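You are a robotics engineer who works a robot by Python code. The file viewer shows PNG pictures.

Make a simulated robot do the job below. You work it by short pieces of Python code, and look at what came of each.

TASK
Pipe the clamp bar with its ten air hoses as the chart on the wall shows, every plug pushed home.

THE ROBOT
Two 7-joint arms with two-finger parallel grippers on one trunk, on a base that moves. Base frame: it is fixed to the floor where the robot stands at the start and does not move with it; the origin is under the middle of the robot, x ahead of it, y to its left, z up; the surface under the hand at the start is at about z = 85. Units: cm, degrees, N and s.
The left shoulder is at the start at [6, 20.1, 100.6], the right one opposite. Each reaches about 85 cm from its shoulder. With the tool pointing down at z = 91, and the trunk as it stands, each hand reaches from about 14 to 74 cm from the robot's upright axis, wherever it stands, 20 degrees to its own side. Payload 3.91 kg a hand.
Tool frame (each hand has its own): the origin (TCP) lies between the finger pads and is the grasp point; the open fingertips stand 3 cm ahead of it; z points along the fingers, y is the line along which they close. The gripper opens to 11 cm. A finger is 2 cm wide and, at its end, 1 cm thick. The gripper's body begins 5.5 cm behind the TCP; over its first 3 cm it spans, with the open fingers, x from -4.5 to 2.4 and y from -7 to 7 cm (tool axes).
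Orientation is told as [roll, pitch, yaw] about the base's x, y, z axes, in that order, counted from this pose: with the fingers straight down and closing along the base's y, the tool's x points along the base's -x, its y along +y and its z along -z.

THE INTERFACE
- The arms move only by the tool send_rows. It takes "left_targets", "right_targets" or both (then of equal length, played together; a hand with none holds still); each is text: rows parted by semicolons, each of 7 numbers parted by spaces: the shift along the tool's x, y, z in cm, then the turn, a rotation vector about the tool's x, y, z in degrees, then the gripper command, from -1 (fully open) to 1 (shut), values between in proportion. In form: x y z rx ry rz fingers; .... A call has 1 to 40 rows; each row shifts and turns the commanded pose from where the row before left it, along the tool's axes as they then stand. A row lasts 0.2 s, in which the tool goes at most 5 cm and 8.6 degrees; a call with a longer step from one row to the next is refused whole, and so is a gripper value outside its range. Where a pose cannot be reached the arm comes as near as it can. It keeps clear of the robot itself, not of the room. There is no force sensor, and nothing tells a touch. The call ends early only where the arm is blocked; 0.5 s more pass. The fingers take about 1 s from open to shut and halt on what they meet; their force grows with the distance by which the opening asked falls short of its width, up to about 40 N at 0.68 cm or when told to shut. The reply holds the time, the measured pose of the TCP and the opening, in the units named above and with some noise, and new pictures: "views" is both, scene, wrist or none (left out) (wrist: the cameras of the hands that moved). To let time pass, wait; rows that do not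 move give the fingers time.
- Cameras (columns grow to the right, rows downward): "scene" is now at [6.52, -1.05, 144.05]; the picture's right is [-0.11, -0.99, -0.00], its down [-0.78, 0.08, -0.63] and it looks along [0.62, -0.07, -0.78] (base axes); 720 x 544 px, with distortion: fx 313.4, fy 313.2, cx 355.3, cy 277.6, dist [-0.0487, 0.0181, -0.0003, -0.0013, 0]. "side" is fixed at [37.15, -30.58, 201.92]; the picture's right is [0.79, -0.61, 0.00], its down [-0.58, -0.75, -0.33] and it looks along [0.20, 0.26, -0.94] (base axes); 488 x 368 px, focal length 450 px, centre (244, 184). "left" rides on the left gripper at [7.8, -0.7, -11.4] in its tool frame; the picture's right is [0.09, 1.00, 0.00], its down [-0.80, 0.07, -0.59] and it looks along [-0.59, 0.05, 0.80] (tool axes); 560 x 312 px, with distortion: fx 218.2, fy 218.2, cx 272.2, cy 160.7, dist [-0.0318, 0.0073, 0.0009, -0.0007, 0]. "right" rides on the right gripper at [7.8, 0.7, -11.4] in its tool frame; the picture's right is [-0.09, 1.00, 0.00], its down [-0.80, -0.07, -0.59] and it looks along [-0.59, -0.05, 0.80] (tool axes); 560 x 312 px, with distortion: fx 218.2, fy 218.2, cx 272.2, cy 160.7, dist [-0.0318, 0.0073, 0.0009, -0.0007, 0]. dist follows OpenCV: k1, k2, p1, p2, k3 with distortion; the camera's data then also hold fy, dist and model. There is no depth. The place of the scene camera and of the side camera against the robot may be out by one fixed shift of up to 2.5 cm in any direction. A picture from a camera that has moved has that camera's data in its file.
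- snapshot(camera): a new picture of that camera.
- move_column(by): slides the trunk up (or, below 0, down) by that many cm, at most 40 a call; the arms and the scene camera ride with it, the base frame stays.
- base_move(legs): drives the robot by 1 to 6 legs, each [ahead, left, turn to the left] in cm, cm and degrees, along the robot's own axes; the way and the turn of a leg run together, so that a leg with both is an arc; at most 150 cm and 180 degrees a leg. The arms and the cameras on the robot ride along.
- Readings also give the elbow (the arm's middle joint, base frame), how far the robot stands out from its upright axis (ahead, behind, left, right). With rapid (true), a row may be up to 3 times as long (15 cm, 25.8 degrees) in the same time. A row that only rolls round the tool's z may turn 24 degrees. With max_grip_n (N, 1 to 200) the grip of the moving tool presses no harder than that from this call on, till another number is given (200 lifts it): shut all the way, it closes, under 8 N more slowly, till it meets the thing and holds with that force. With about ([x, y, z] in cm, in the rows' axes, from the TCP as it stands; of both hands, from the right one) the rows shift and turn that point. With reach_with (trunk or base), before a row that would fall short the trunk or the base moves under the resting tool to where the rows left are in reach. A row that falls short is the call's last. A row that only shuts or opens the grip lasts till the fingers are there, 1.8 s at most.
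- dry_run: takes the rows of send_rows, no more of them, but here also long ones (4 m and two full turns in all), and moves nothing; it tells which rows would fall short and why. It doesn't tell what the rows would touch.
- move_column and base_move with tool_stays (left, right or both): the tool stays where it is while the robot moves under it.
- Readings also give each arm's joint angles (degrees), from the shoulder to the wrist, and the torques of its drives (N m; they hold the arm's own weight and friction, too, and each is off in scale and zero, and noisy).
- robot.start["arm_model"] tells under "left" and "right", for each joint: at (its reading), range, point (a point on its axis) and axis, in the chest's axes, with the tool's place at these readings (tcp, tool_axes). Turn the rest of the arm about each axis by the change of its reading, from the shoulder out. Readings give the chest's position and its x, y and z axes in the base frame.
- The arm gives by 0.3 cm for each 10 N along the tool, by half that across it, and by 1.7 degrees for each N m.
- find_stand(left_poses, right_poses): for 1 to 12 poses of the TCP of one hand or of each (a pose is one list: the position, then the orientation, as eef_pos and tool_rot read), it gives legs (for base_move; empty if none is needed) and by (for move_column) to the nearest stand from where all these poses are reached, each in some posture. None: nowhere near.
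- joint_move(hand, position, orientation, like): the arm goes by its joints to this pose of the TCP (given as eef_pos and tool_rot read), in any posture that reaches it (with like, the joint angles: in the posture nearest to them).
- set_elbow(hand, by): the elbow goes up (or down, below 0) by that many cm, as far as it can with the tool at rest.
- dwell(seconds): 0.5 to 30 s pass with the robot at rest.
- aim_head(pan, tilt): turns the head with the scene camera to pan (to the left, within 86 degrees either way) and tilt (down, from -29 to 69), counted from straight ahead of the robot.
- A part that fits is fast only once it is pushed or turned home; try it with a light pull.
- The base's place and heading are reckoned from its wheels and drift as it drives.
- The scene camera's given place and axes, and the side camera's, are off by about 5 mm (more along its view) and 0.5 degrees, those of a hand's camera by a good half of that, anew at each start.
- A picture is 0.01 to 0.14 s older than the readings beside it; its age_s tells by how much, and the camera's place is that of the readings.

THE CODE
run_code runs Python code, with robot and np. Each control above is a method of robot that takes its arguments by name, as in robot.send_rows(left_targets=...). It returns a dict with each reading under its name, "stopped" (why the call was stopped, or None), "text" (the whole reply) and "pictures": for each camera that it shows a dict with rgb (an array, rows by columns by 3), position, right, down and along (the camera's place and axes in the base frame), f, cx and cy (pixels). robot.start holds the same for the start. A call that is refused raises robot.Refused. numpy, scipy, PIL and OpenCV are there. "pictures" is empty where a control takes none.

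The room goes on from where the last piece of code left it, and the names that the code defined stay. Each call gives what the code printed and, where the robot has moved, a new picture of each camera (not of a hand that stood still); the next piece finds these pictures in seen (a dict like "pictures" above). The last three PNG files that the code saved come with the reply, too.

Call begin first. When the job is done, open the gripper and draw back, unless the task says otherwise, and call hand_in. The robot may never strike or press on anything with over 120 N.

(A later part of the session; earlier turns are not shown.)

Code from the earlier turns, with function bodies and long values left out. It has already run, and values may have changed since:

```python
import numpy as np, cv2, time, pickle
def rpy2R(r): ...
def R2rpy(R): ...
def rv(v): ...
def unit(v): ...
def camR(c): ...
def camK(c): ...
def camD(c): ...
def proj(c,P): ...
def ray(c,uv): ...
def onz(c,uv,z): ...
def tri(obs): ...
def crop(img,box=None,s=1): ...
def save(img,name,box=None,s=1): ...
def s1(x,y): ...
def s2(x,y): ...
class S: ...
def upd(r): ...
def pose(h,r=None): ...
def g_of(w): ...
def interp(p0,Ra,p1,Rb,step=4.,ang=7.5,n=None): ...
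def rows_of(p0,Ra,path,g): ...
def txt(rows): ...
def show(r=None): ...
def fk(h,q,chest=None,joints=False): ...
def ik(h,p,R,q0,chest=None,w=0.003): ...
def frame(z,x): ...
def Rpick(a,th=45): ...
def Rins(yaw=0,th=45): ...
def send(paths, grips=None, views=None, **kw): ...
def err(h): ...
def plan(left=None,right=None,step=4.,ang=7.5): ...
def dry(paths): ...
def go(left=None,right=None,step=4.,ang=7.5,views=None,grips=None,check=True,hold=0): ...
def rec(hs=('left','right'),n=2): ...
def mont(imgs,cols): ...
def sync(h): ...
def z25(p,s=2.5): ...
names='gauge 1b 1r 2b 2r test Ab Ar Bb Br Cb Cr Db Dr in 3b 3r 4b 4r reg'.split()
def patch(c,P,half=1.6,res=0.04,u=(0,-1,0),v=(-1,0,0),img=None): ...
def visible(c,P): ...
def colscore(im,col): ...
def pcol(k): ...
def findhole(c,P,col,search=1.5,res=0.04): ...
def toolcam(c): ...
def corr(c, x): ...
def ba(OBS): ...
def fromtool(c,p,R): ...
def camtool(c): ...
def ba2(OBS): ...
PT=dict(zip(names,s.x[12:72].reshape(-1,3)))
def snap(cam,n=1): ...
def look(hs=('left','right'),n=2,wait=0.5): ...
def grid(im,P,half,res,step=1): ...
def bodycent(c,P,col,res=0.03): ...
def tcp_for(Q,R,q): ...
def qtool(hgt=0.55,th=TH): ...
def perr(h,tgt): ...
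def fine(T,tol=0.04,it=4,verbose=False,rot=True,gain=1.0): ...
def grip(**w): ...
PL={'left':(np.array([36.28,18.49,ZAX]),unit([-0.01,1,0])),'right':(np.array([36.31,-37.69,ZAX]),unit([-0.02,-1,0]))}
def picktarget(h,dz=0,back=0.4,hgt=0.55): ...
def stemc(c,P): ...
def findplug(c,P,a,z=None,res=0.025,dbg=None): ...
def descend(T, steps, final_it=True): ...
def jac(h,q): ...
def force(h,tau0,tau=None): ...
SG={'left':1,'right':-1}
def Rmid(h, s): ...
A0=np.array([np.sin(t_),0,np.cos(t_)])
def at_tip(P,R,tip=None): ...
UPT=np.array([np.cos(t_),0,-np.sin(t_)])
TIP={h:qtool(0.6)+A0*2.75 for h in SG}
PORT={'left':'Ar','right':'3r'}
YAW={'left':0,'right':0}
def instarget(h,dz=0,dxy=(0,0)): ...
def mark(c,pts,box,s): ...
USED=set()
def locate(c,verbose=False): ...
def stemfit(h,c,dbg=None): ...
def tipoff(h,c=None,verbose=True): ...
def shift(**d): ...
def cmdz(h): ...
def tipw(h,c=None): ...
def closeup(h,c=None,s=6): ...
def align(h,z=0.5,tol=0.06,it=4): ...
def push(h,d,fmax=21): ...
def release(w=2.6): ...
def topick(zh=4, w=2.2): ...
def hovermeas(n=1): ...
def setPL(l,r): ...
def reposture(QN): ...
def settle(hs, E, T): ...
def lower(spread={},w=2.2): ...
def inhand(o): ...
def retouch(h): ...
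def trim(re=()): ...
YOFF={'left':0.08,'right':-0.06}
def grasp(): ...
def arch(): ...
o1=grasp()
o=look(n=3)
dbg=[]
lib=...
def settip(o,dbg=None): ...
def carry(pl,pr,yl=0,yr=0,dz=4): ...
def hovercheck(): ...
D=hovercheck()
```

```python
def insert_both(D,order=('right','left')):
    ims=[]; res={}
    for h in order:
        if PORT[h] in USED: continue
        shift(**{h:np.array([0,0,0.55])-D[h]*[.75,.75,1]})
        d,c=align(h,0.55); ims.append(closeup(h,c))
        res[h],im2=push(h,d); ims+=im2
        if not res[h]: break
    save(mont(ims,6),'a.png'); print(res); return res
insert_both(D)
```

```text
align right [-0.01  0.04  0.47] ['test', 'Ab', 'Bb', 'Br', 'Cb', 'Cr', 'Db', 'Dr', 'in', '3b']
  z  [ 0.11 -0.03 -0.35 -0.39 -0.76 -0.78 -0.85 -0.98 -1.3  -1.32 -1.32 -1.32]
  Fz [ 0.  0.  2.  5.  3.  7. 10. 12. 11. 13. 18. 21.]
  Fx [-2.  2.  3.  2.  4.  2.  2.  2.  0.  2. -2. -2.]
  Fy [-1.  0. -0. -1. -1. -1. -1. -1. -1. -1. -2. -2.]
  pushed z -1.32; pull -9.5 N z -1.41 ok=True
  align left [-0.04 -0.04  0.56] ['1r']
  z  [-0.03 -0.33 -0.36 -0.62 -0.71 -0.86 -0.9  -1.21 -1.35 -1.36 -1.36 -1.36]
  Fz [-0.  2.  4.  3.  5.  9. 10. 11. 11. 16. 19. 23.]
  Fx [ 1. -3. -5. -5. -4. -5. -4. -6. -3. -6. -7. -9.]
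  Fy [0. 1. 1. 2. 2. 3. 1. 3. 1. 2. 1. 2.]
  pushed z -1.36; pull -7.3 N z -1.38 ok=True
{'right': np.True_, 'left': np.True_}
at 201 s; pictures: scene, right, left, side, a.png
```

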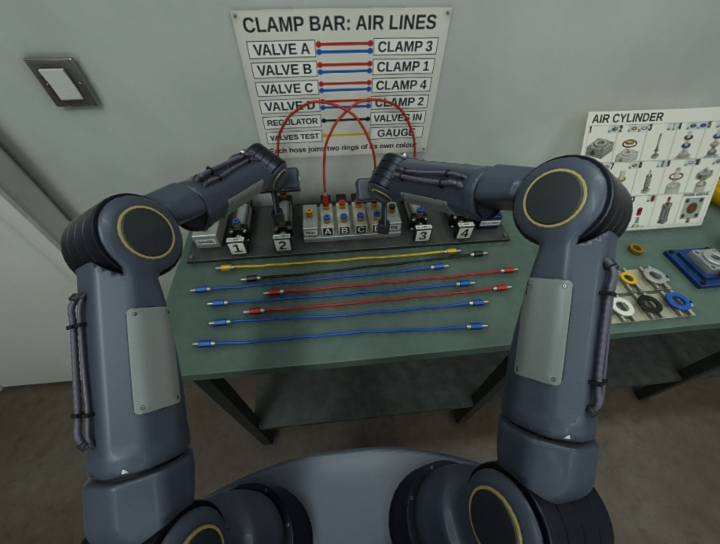

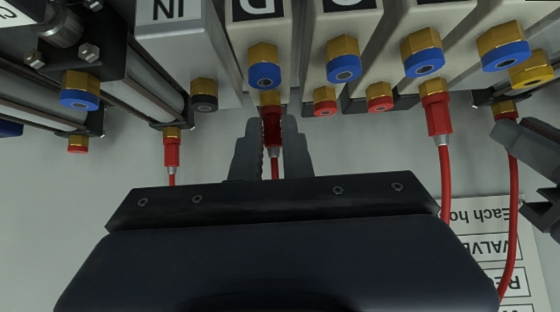

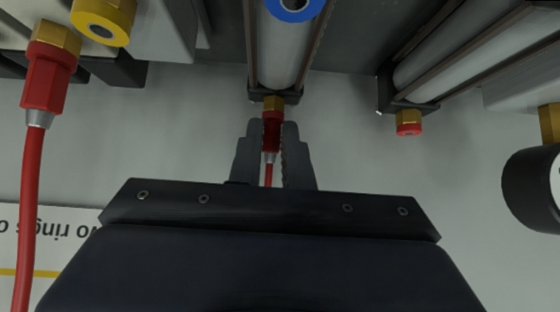

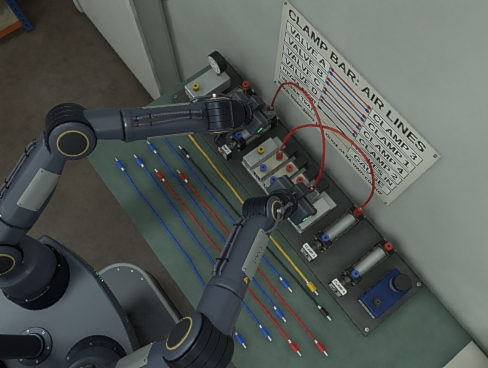

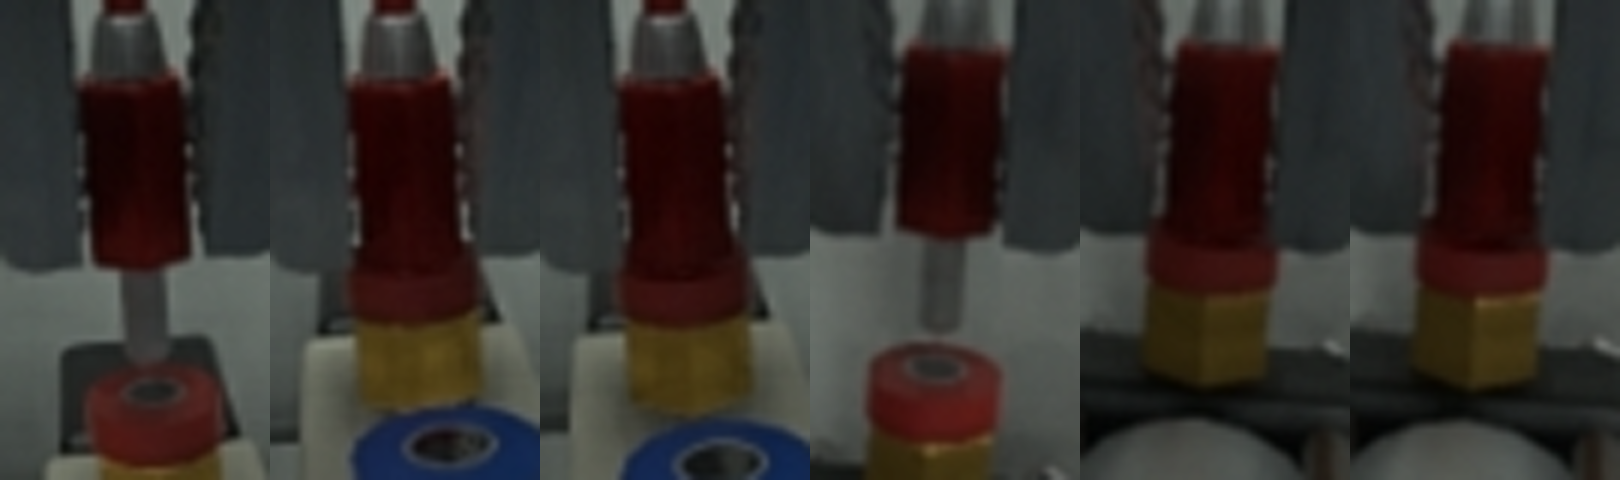

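```python
release()
o=look(); r1=np.vstack([crop(o[h]['rgb'],(0,0,560,200),2.5)[::-1,::-1] for h in o]); save(r1,'b.png')
setPL((46.45,17.25),(47.2,-38.75))
topick(); show()
o,dbg=hovermeas()
def hoverpic(o): save(np.hstack([grid(patch(o[h],PL[h][0]+2*PL[h][1],6,0.02),PL[h][0]+2*PL[h][1],6,0.02,1) for h in o]),'a.png')
hoverpic(o)
```

```text
left [46.36, 15.28, 91.94] [-0.1, 45.0, -90.2] open 2.23 q [-19.7, 47.7, 10.0, 92.8, -59.3, 91.0, -32.1]
right [47.29, -37.01, 91.93] [0.2, 45.1, 90.2] open 2.24 q [14.0, 34.9, 18.7, 100.7, -78.8, 81.1, -46.2]
t 212.5 chest [0.16, -0.02, 100.58]
left [46.34 17.11 85.67] [-0.  1.  0.] 3.47 moved [-0.11 -0.14  0.  ]
right [ 47.16 -38.81  85.67] [ 0.02 -1.    0.  ] 3.49 moved [-0.04 -0.06  0.  ]
at 213 s; pictures: scene, right, left, side, b.png, a.png
```

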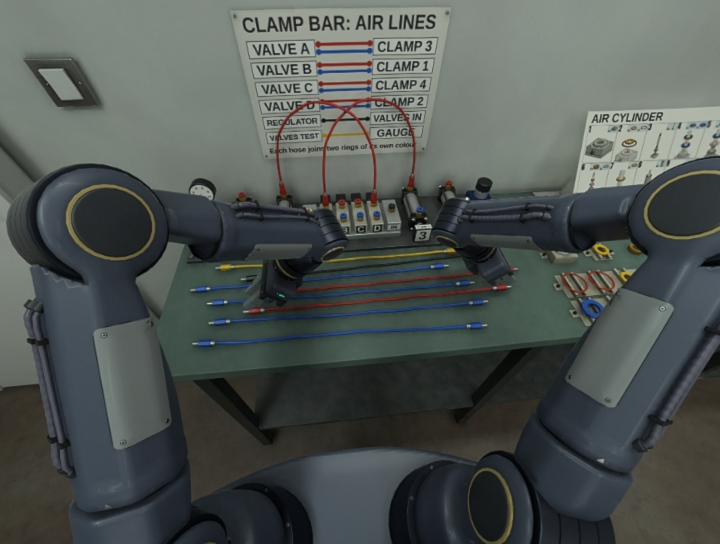

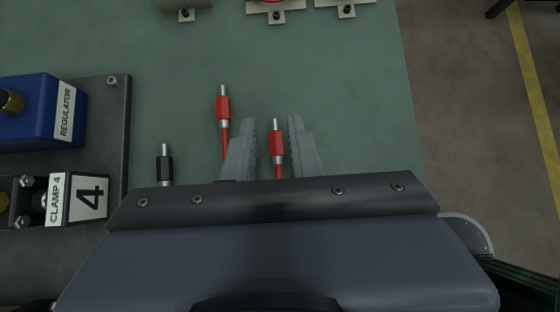

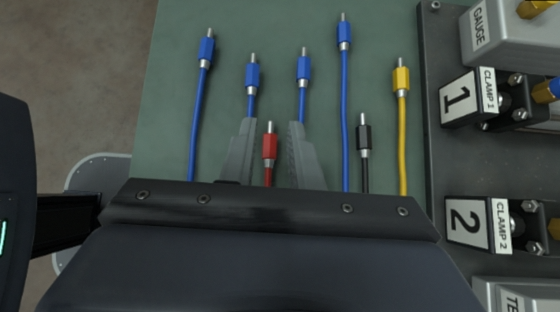

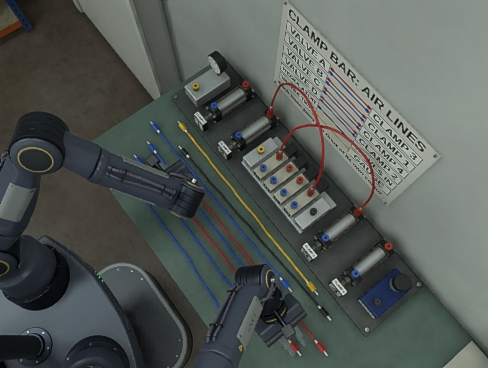

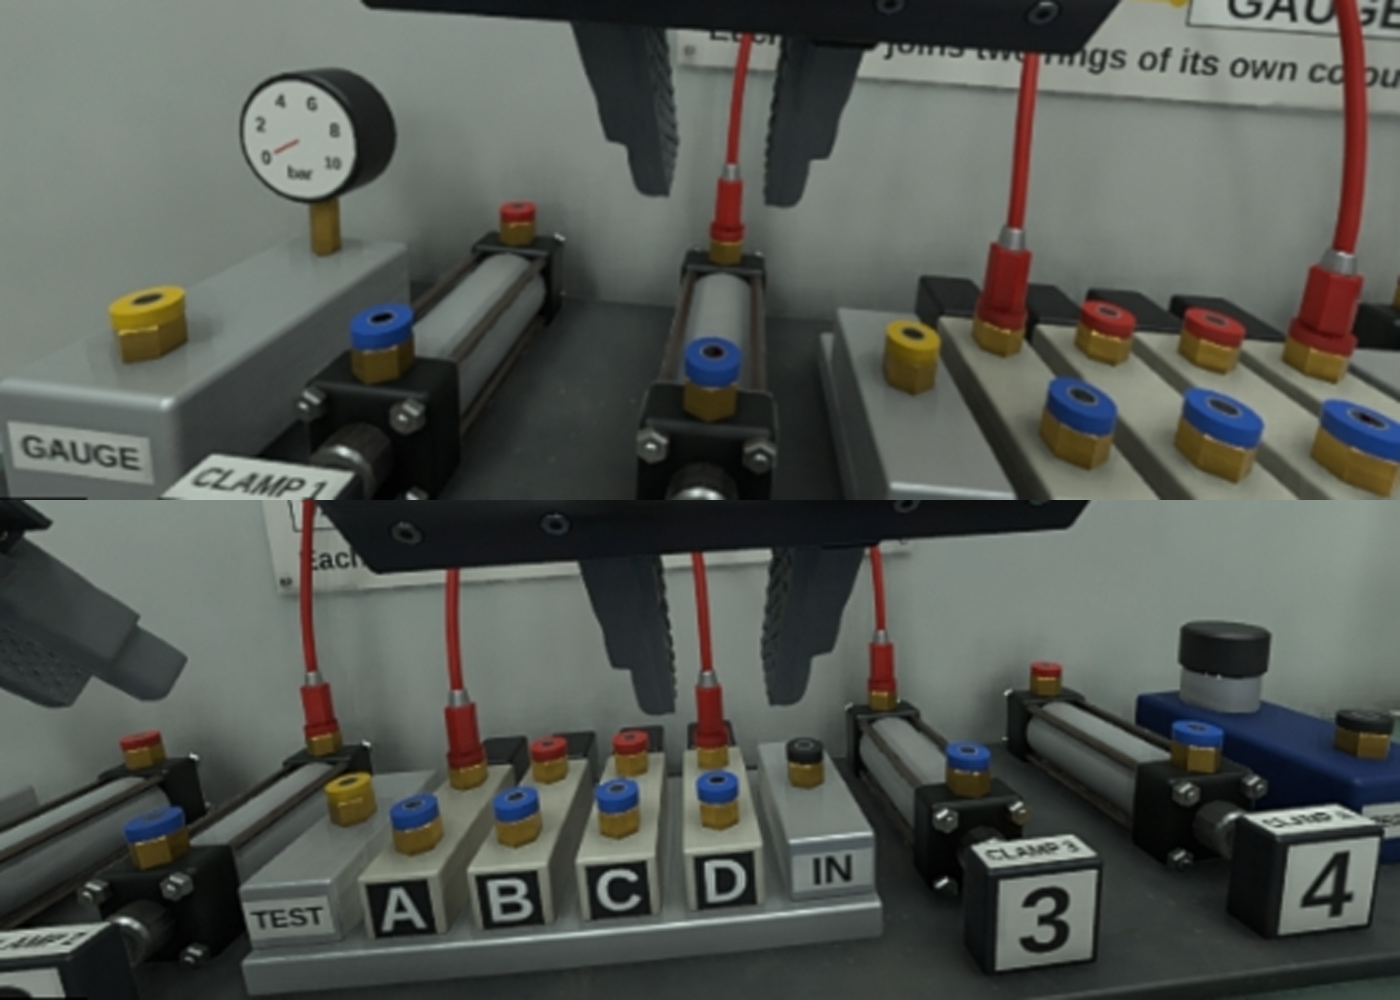

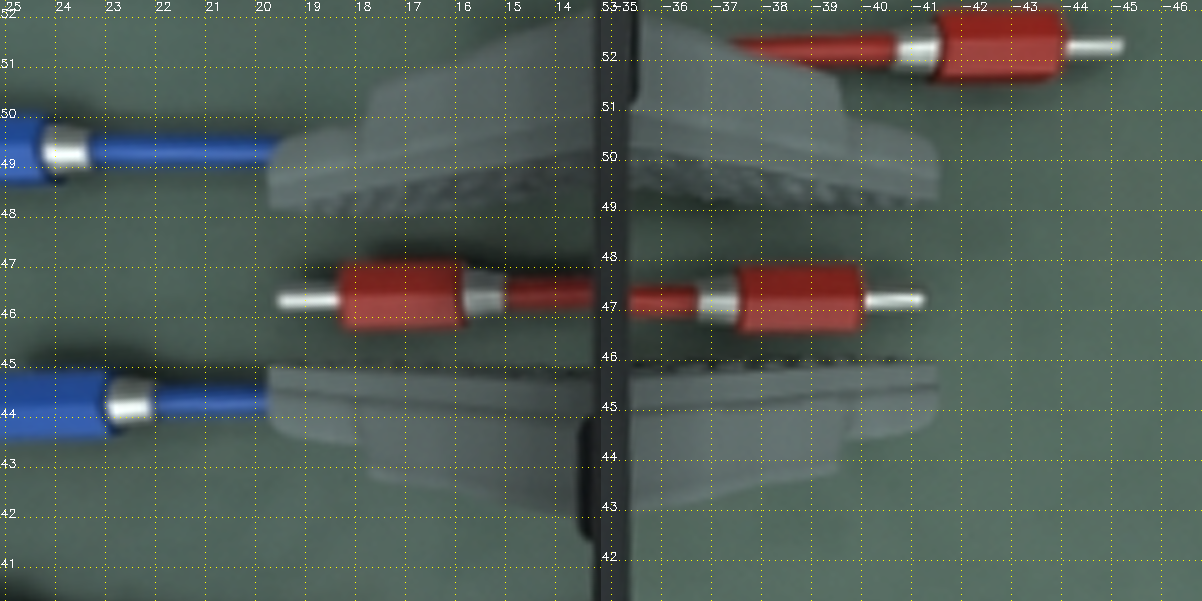

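```python
print(lower({'left':0.2})); trim(['left']); o1=grasp(); arch(); o=look(n=3); show()
dbg=[]; settip(o,dbg)
save(inhand(o1),'a.png'); save(np.hstack(dbg),'b.png',s=3)
```

```text
touch left -0.17 3.9
  touch right -0.29 5.8
{'left': np.float64(-0.07193215438656864), 'right': np.float64(-0.1453150852764244)}
  trim left axial 0.14 lateral -0.13 up 0.06
  retouch left -0.28 6.0
  trim right axial -0.08 lateral -0.01 up -0.07
  openings 1.34 1.34
left [52.03, 4.16, 105.95] [0.1, -44.9, -0.2] open 1.34 q [-29.2, 22.3, 7.0, 103.3, -67.3, 43.8, 73.7]
right [52.07, -25.79, 105.93] [0.0, -45.0, 0.1] open 1.34 q [16.1, 5.6, 20.3, 109.5, -45.6, 26.0, 29.5]
t 243.8 chest [0.16, -0.07, 100.47]
  stem left -0.05 0.18 0.57
  stem right 0.0 0.2 0.6
at 244 s; pictures: scene, right, left, side, a.png, b.png
```

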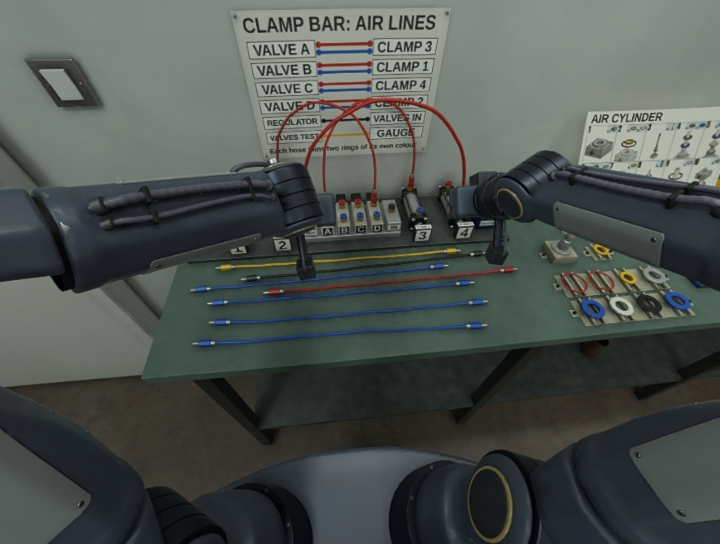

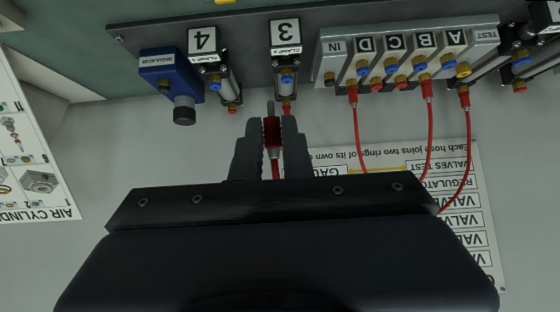

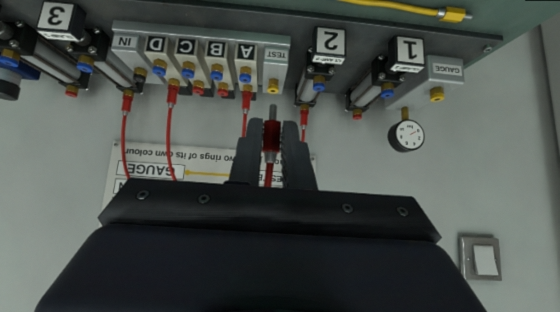

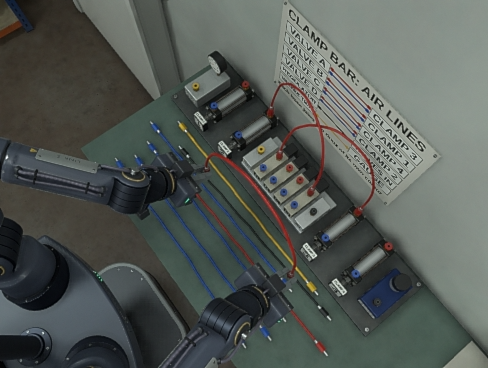

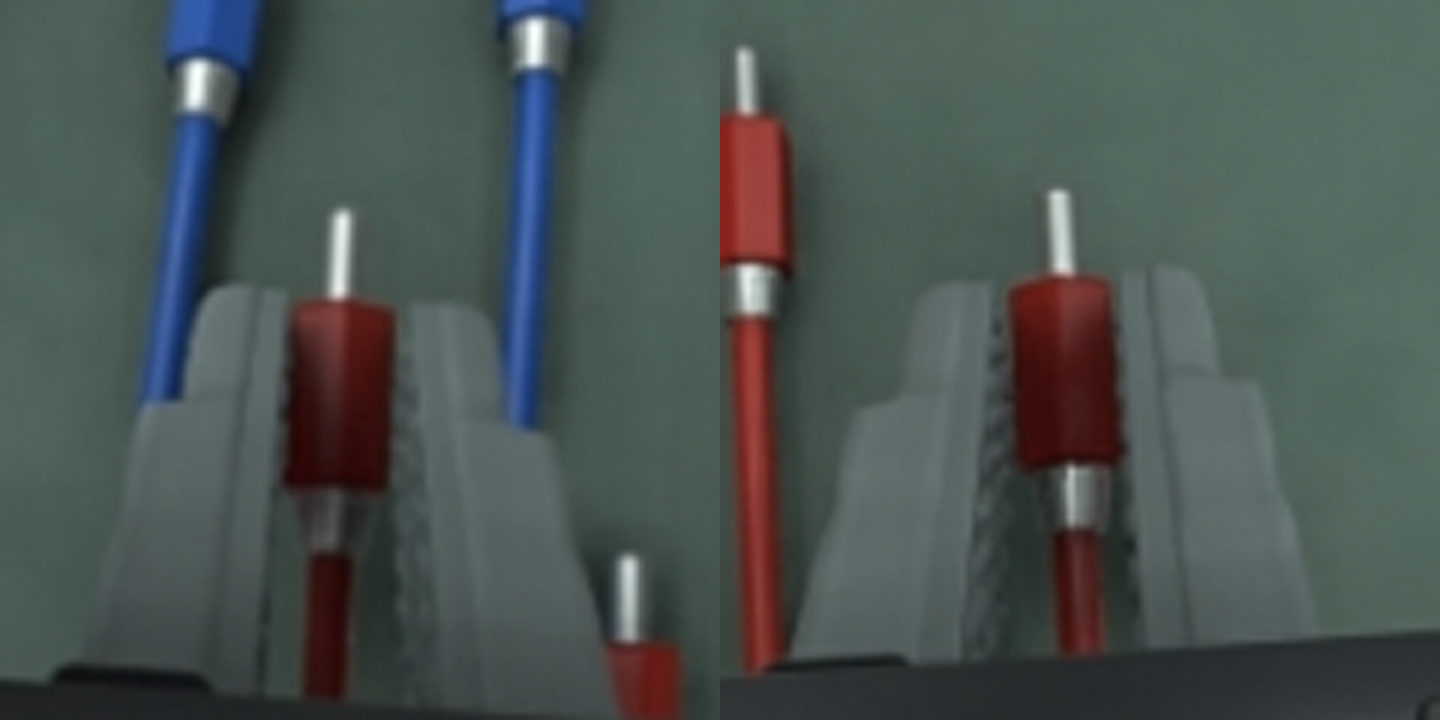

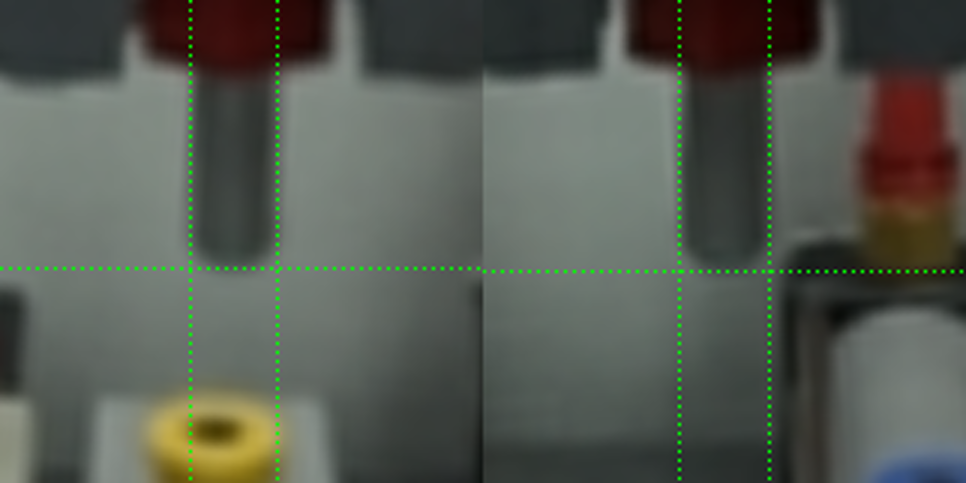

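```python
carry('Cr','4r'); D=hovercheck(); show()
```

```text
locate ['test', 'Ab', 'Bb', 'Br', 'Cb', 'Cr', 'Db', 'in'] [ 0.06 -0.03  0.03  0.06 -0.01 -0.11] rms px 0.04
left Cr tip-port [ 0.13 -0.09  1.49] by reading [ 0.07 -0.06  1.46]
  locate ['4r'] [-0.02 -0.04 -0.04 -0.03  0.02 -0.01] rms px 0.02
right 4r tip-port [-0.01 -0.04  1.66] by reading [0.01 0.01 1.7 ]
left [71.61, -8.26, 97.92] [0.1, -44.9, -0.1] open 1.34 q [-27.5, 65.7, 9.4, 48.0, -63.4, 48.2, 57.6]
right [77.56, -34.61, 98.18] [0.2, -44.9, -0.5] open 1.34 q [16.0, 52.7, 17.6, 46.1, -33.8, 37.0, -0.5]
t 254.2 chest [0.33, -0.11, 100.63]
at 254 s; pictures: scene, right, left, side, a.png
```

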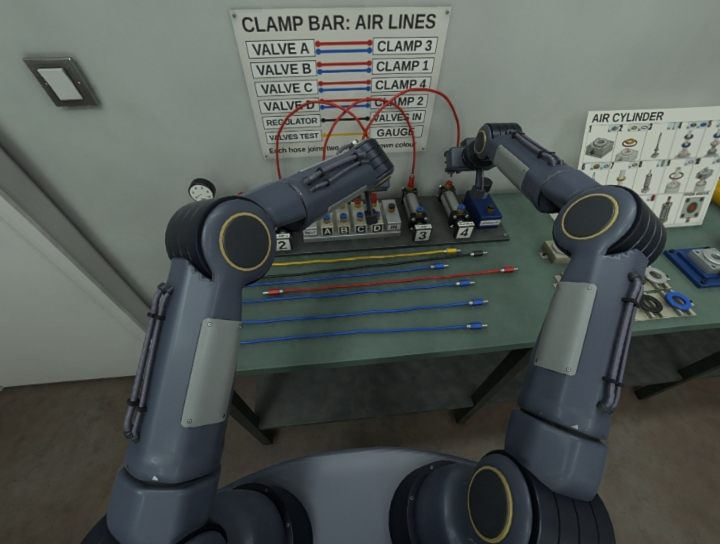

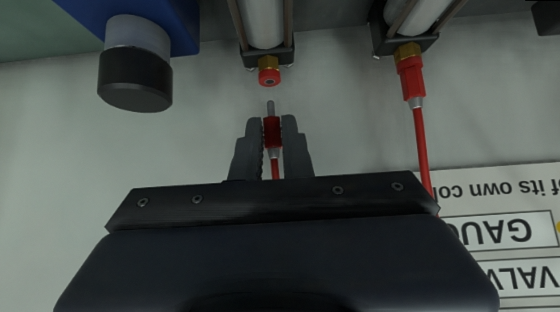

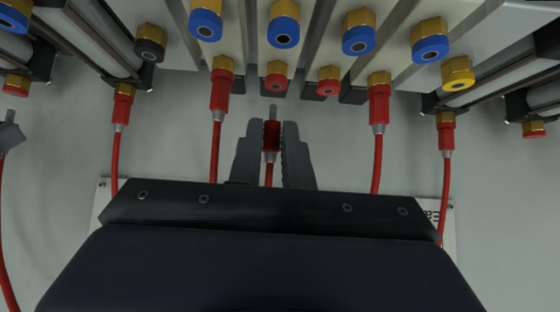

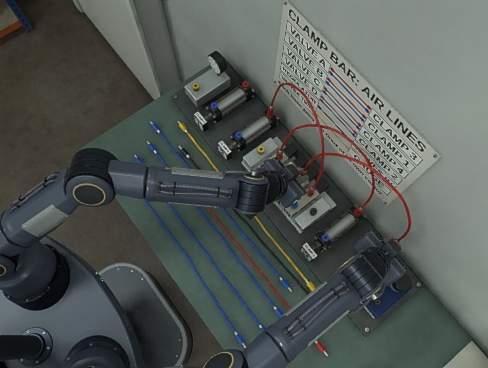

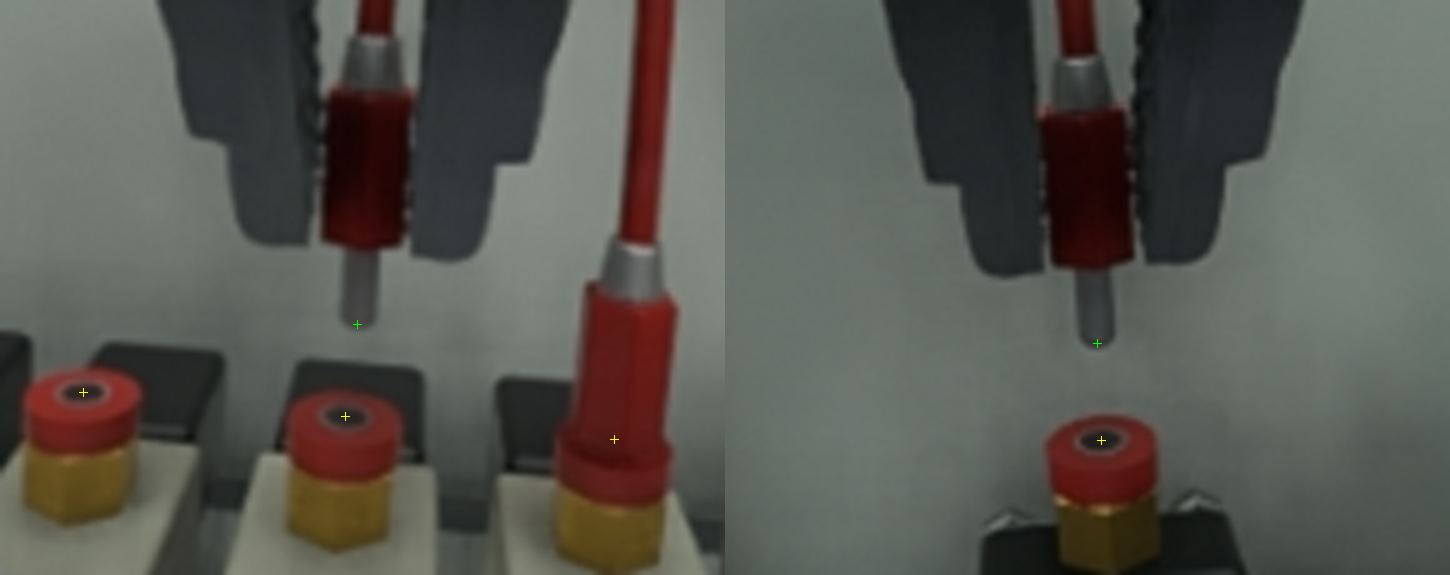

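```python
def insert_both(D,order=('right','left'),z=0.7):
    ims=[]; res={}
    for h in order:
        if PORT[h] in USED: continue
        shift(**{h:np.array([0,0,z])-D[h]*[.75,.75,1]})
        d,c=align(h,z,tol=0.07,it=3); ims.append(closeup(h,c))
        res[h],im2=push(h,d); ims+=im2
        if not res[h]: break
    save(mont(ims,6),'a.png'); print(res); return res
insert_both(D)
```

```text
align right [-0.14  0.07  0.75] ['4r']
  align right [ 0.11 -0.09  0.59] ['4r']
  align right [0.05 0.02 0.73] ['4r']
  z  [-0.04 -0.06 -0.27 -0.69 -0.7  -0.86 -0.81 -0.98 -1.4  -1.43 -1.44 -1.31 -1.32]
  Fz [ 2.  4.  5.  4.  7.  9. 11. 13. 11. 14. 16. 21. 23.]
  Fx [-3. -1. -7. -7. -7. -6. -6. -7. -8. -6. -4. -6. -4.]
  Fy [ 0.  0.  0.  1.  0.  0.  0. -0.  0.  0. -0. -0. -1.]
  pushed z -1.32; pull -6.5 N z -1.35 ok=True
  align left [ 0.02 -0.07  0.7 ] ['test', 'Ab', 'Bb', 'Br', 'Cb', 'Cr', 'Db', 'in']
  z  [-0.09 -0.19 -0.3  -0.65 -0.72 -0.81 -0.87 -0.92 -1.43 -1.43 -1.43 -1.44]
  Fz [ 0.  3.  4.  4.  6.  7. 10. 13. 12. 16. 21. 24.]
  Fx [-0. -0. -2. -3. -3. -1. -3. -3. -2. -5. -5. -5.]
  Fy [ 0. -0.  0.  0.  1. -2. -1.  1. -1.  2.  2.  2.]
  pushed z -1.44; pull -6.6 N z -1.27 ok=True
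{'right': np.True_, 'left': np.True_}
at 279 s; pictures: scene, right, left, side, a.png
```

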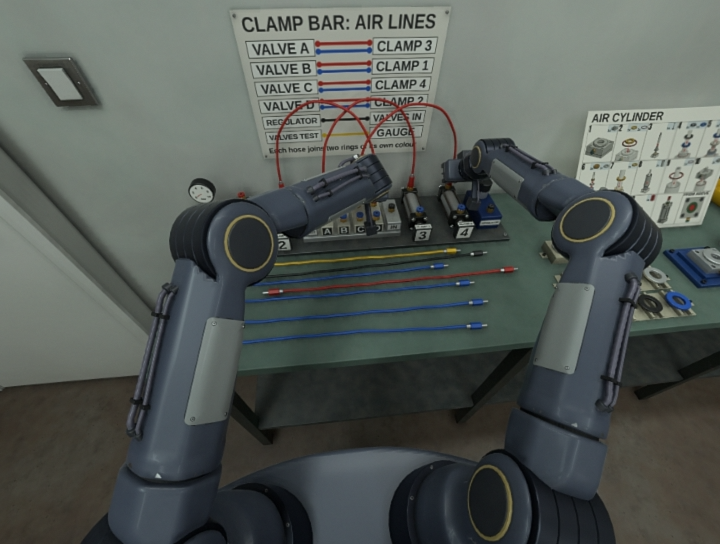

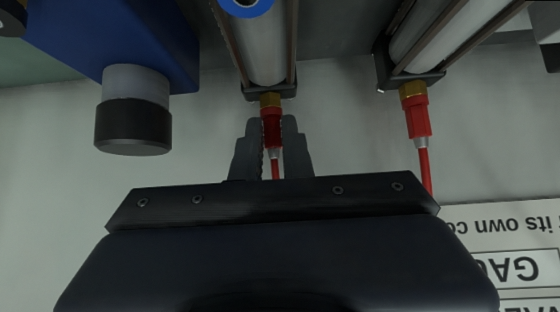

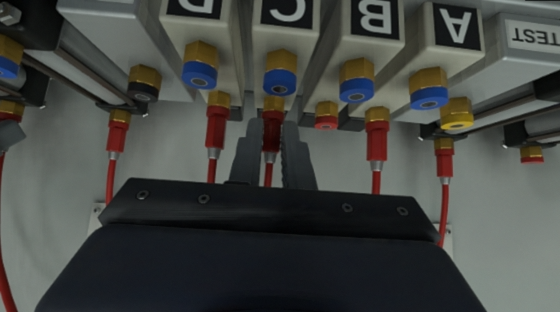

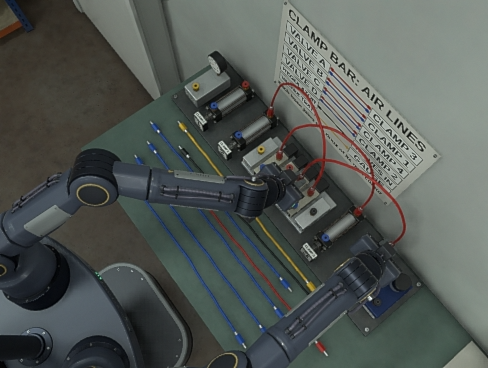

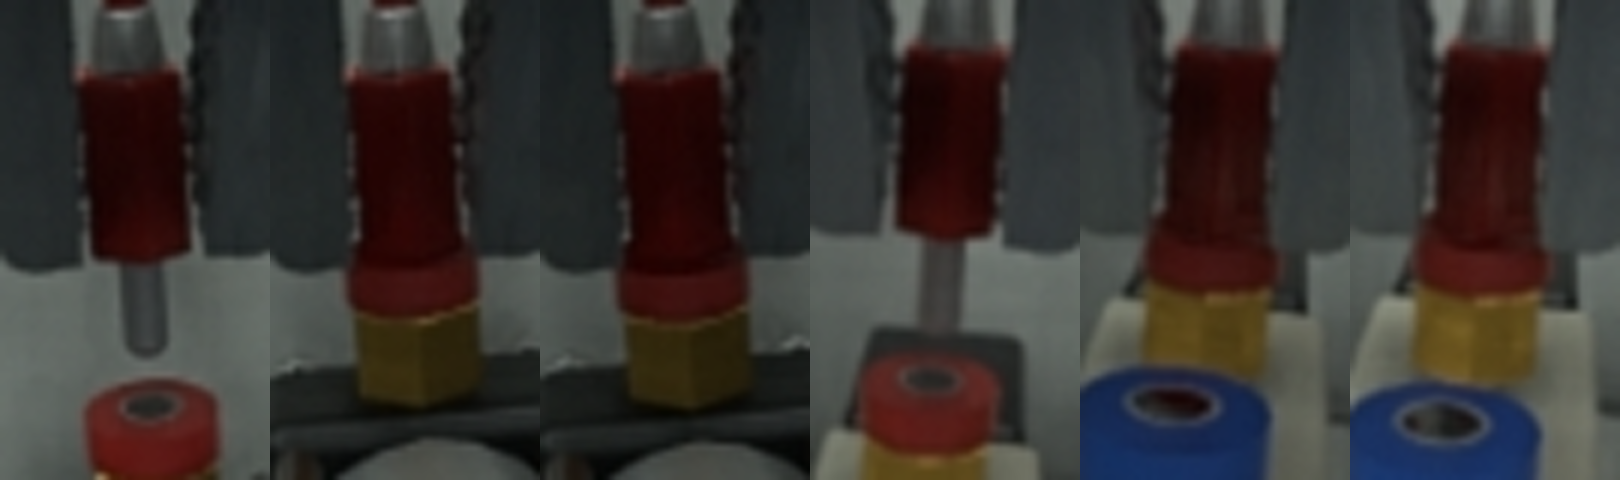

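```python
release(2.3)
o=look(); r1=np.vstack([crop(o[h]['rgb'],(0,0,560,200),2.5)[::-1,::-1] for h in o]); save(r1,'b.png')
setPL((51.13,13.21),(52.25,-42.65))
topick(); show()
o,dbg=hovermeas(); hoverpic(o)
```

```text
left [51.11, 11.37, 91.91] [-0.3, 45.2, -90.4] open 2.27 q [-22.4, 56.3, 9.4, 77.3, -59.0, 95.5, -37.3]
right [52.44, -40.94, 91.9] [0.4, 45.2, 90.4] open 2.19 q [15.8, 40.0, 16.6, 87.7, -80.2, 79.4, -55.5]
t 293.1 chest [0.26, -0.14, 100.62]
left [51.16 13.3  85.67] [-0.01  1.    0.  ] 3.49 moved [0.03 0.09 0.  ]
right [ 52.28 -42.65  85.67] [ 0.03 -1.    0.  ] 3.51 moved [0.03 0.   0.  ]
at 294 s; pictures: scene, right, left, side, b.png, a.png
```

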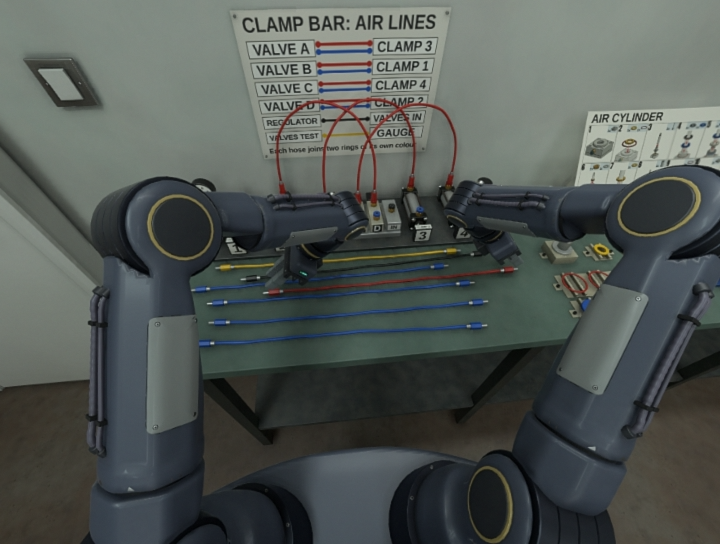

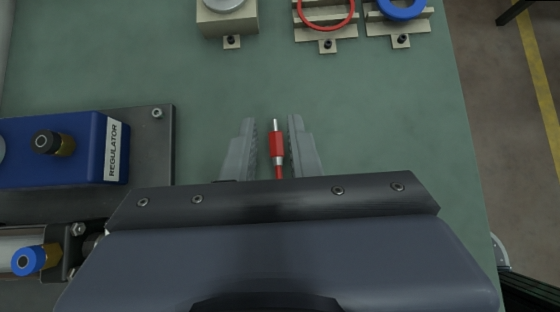

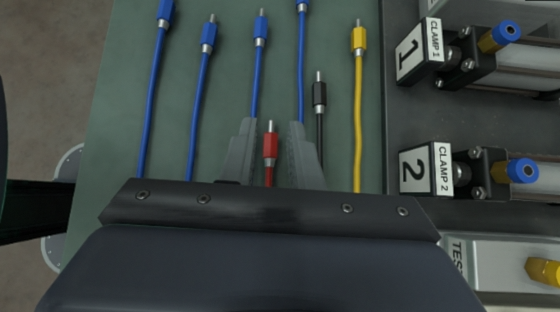

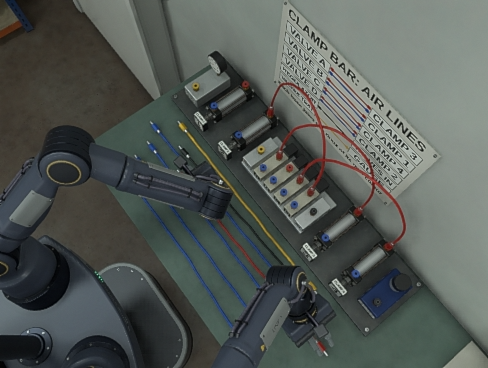

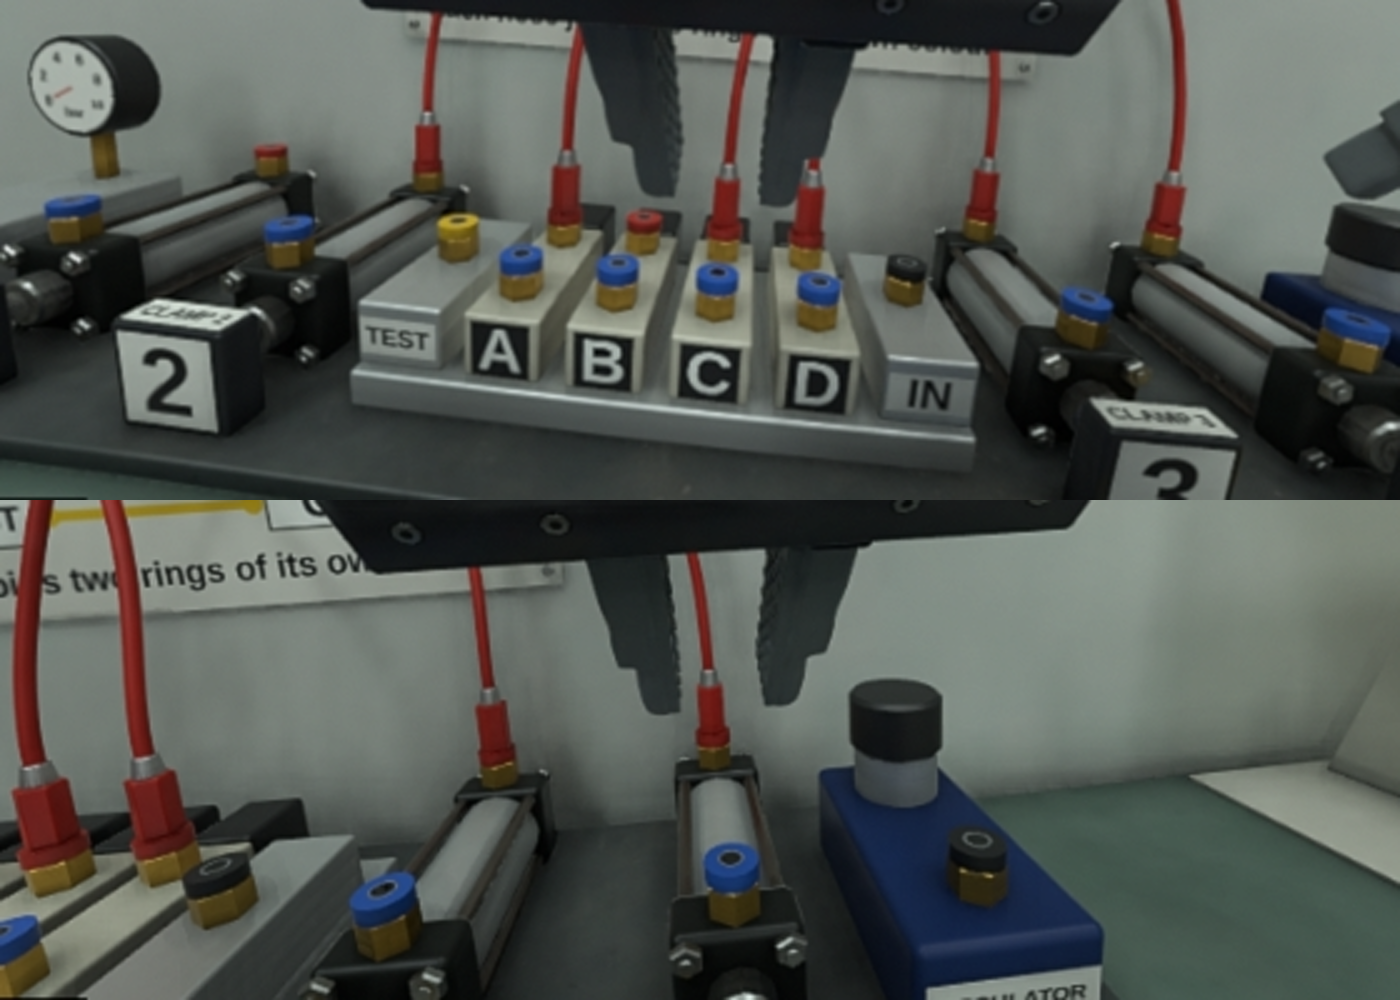

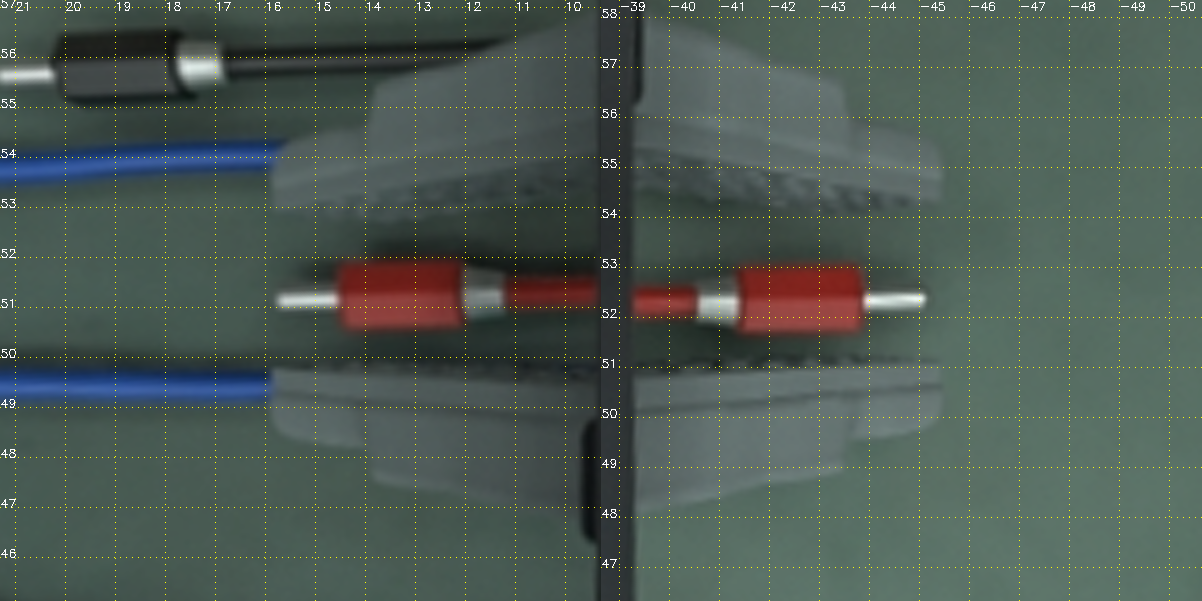

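```python
print(lower({'left':0.25})); trim(['left']); o1=grasp(); arch(); o=look(n=3); show()
dbg=[]; settip(o,dbg)
save(inhand(o1),'a.png'); save(np.hstack(dbg),'b.png',s=3)
```

```text
touch left -0.29 5.9
  touch right -0.29 3.4
{'left': np.float64(-0.14360901416444116), 'right': np.float64(-0.2060221471141176)}
  trim left axial 0.03 lateral -0.14 up 0.06
  retouch left -0.16 4.2
  trim right axial 0.11 lateral 0.08 up 0.03
  openings 1.35 1.34
left [51.95, 0.32, 105.72] [0.2, -44.8, -0.4] open 1.35 q [-38.8, 26.5, 0.2, 99.5, -64.3, 44.6, 75.0]
right [51.94, -29.59, 105.95] [-0.1, -45.0, 0.3] open 1.34 q [22.5, 4.5, 19.9, 108.0, -33.7, 24.0, 13.7]
t 323.0 chest [0.19, -0.08, 100.5]
  stem left -0.02 0.29 0.59
  stem right -0.0 0.3 0.61
at 323 s; pictures: scene, right, left, side, a.png, b.png
```

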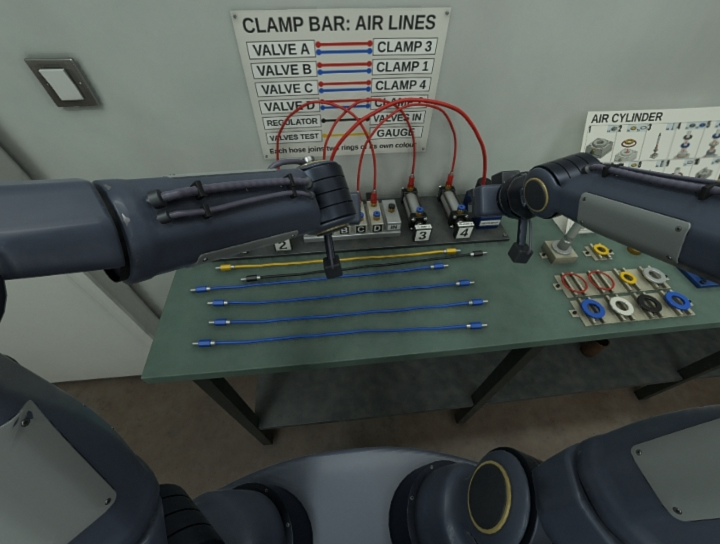

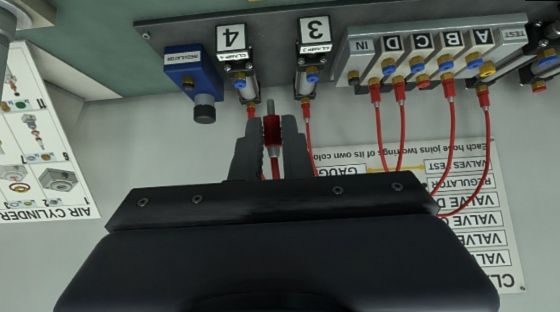

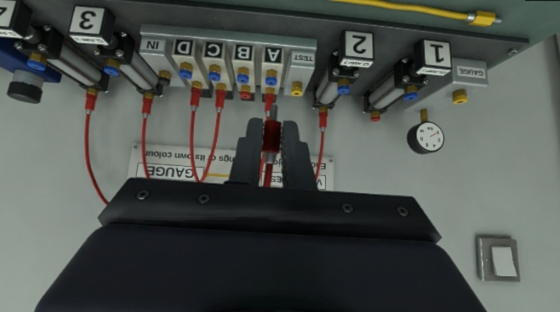

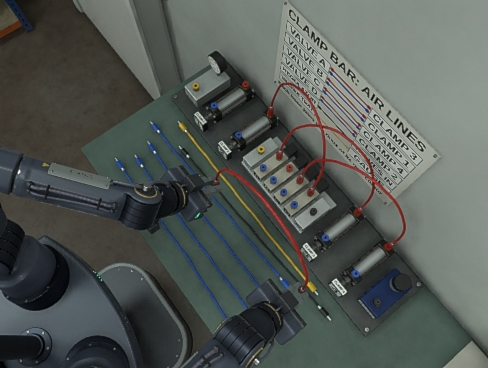

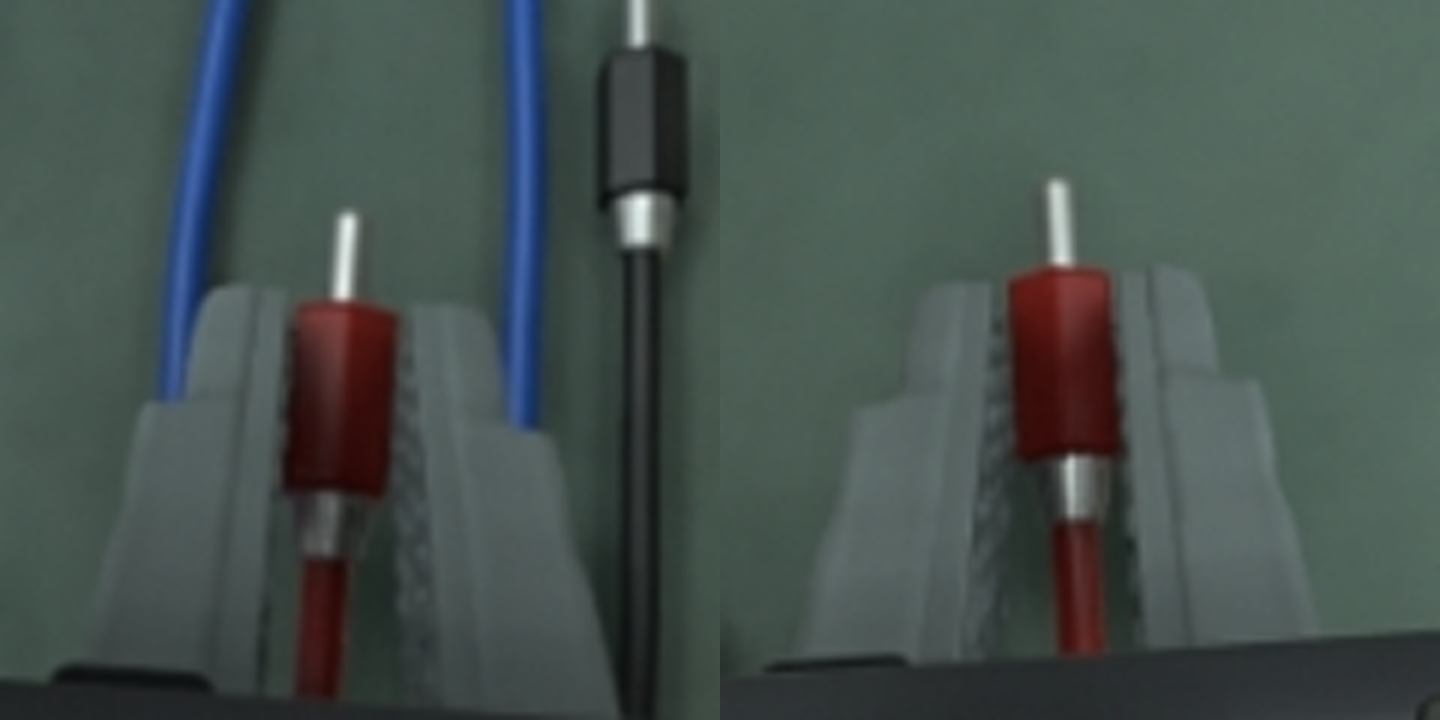

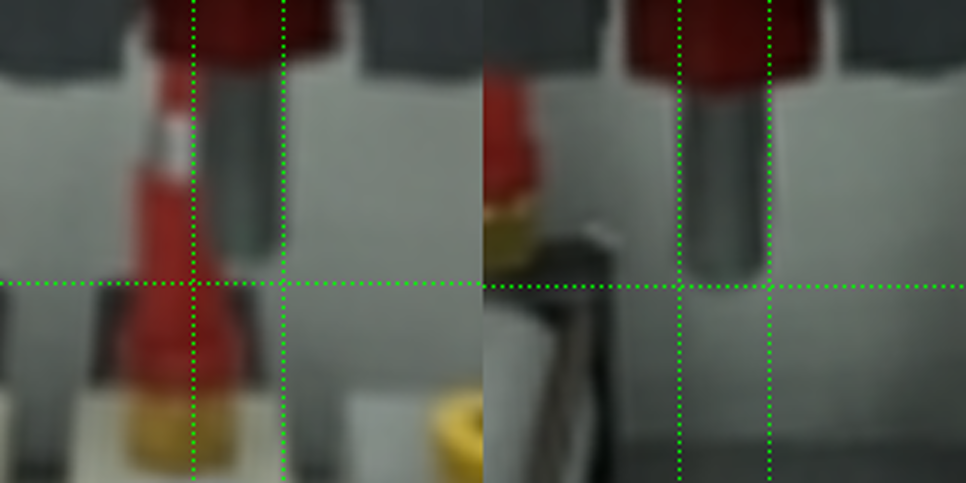

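```python
TIP['left']=TIP['left']-0.13*A0
carry('1r','Br',yl=10,dz=4.5)
o=look(n=3); dbg=[]; settip(o,dbg); save(np.hstack(dbg),'b.png',s=3)
D=hovercheck(); show()
```

```text
stem left -0.0 0.17 0.56
  stem right -0.0 0.31 0.61
  locate ['1r'] [-0.01  0.05 -0.01  0.03  0.01  0.01] rms px 0.02
left 1r tip-port [-0.03  0.01  1.49] by reading [-0.02 -0.03  1.5 ]
Traceback (most recent call last):
  File "code44", line 5, in <module>
    D=hovercheck(); show()
  File "code24", line 17, in mark
    cv2.drawMarker(im,tuple(int(round(v)) for v in u),col,cv2.MARKER_CROSS,9,1)
    ~~~~~~~~~~~~~~^^^^^^^^^^^^^^^^^^^^^^^^^^^^^^^^^^^^^^^^^^^^^^^^^^^^^^^^^^^^^
cv2.error: OpenCV(4.12.0) :-1: error: (-5:Bad argument) in function 'drawMarker'
> Overload resolution failed:
>  - Can't parse 'position'. Sequence item with index 0 has a wrong type
>  - Can't parse 'position'. Sequence item with index 0 has a wrong type
at 334 s; pictures: scene, right, left, side, b.png
```

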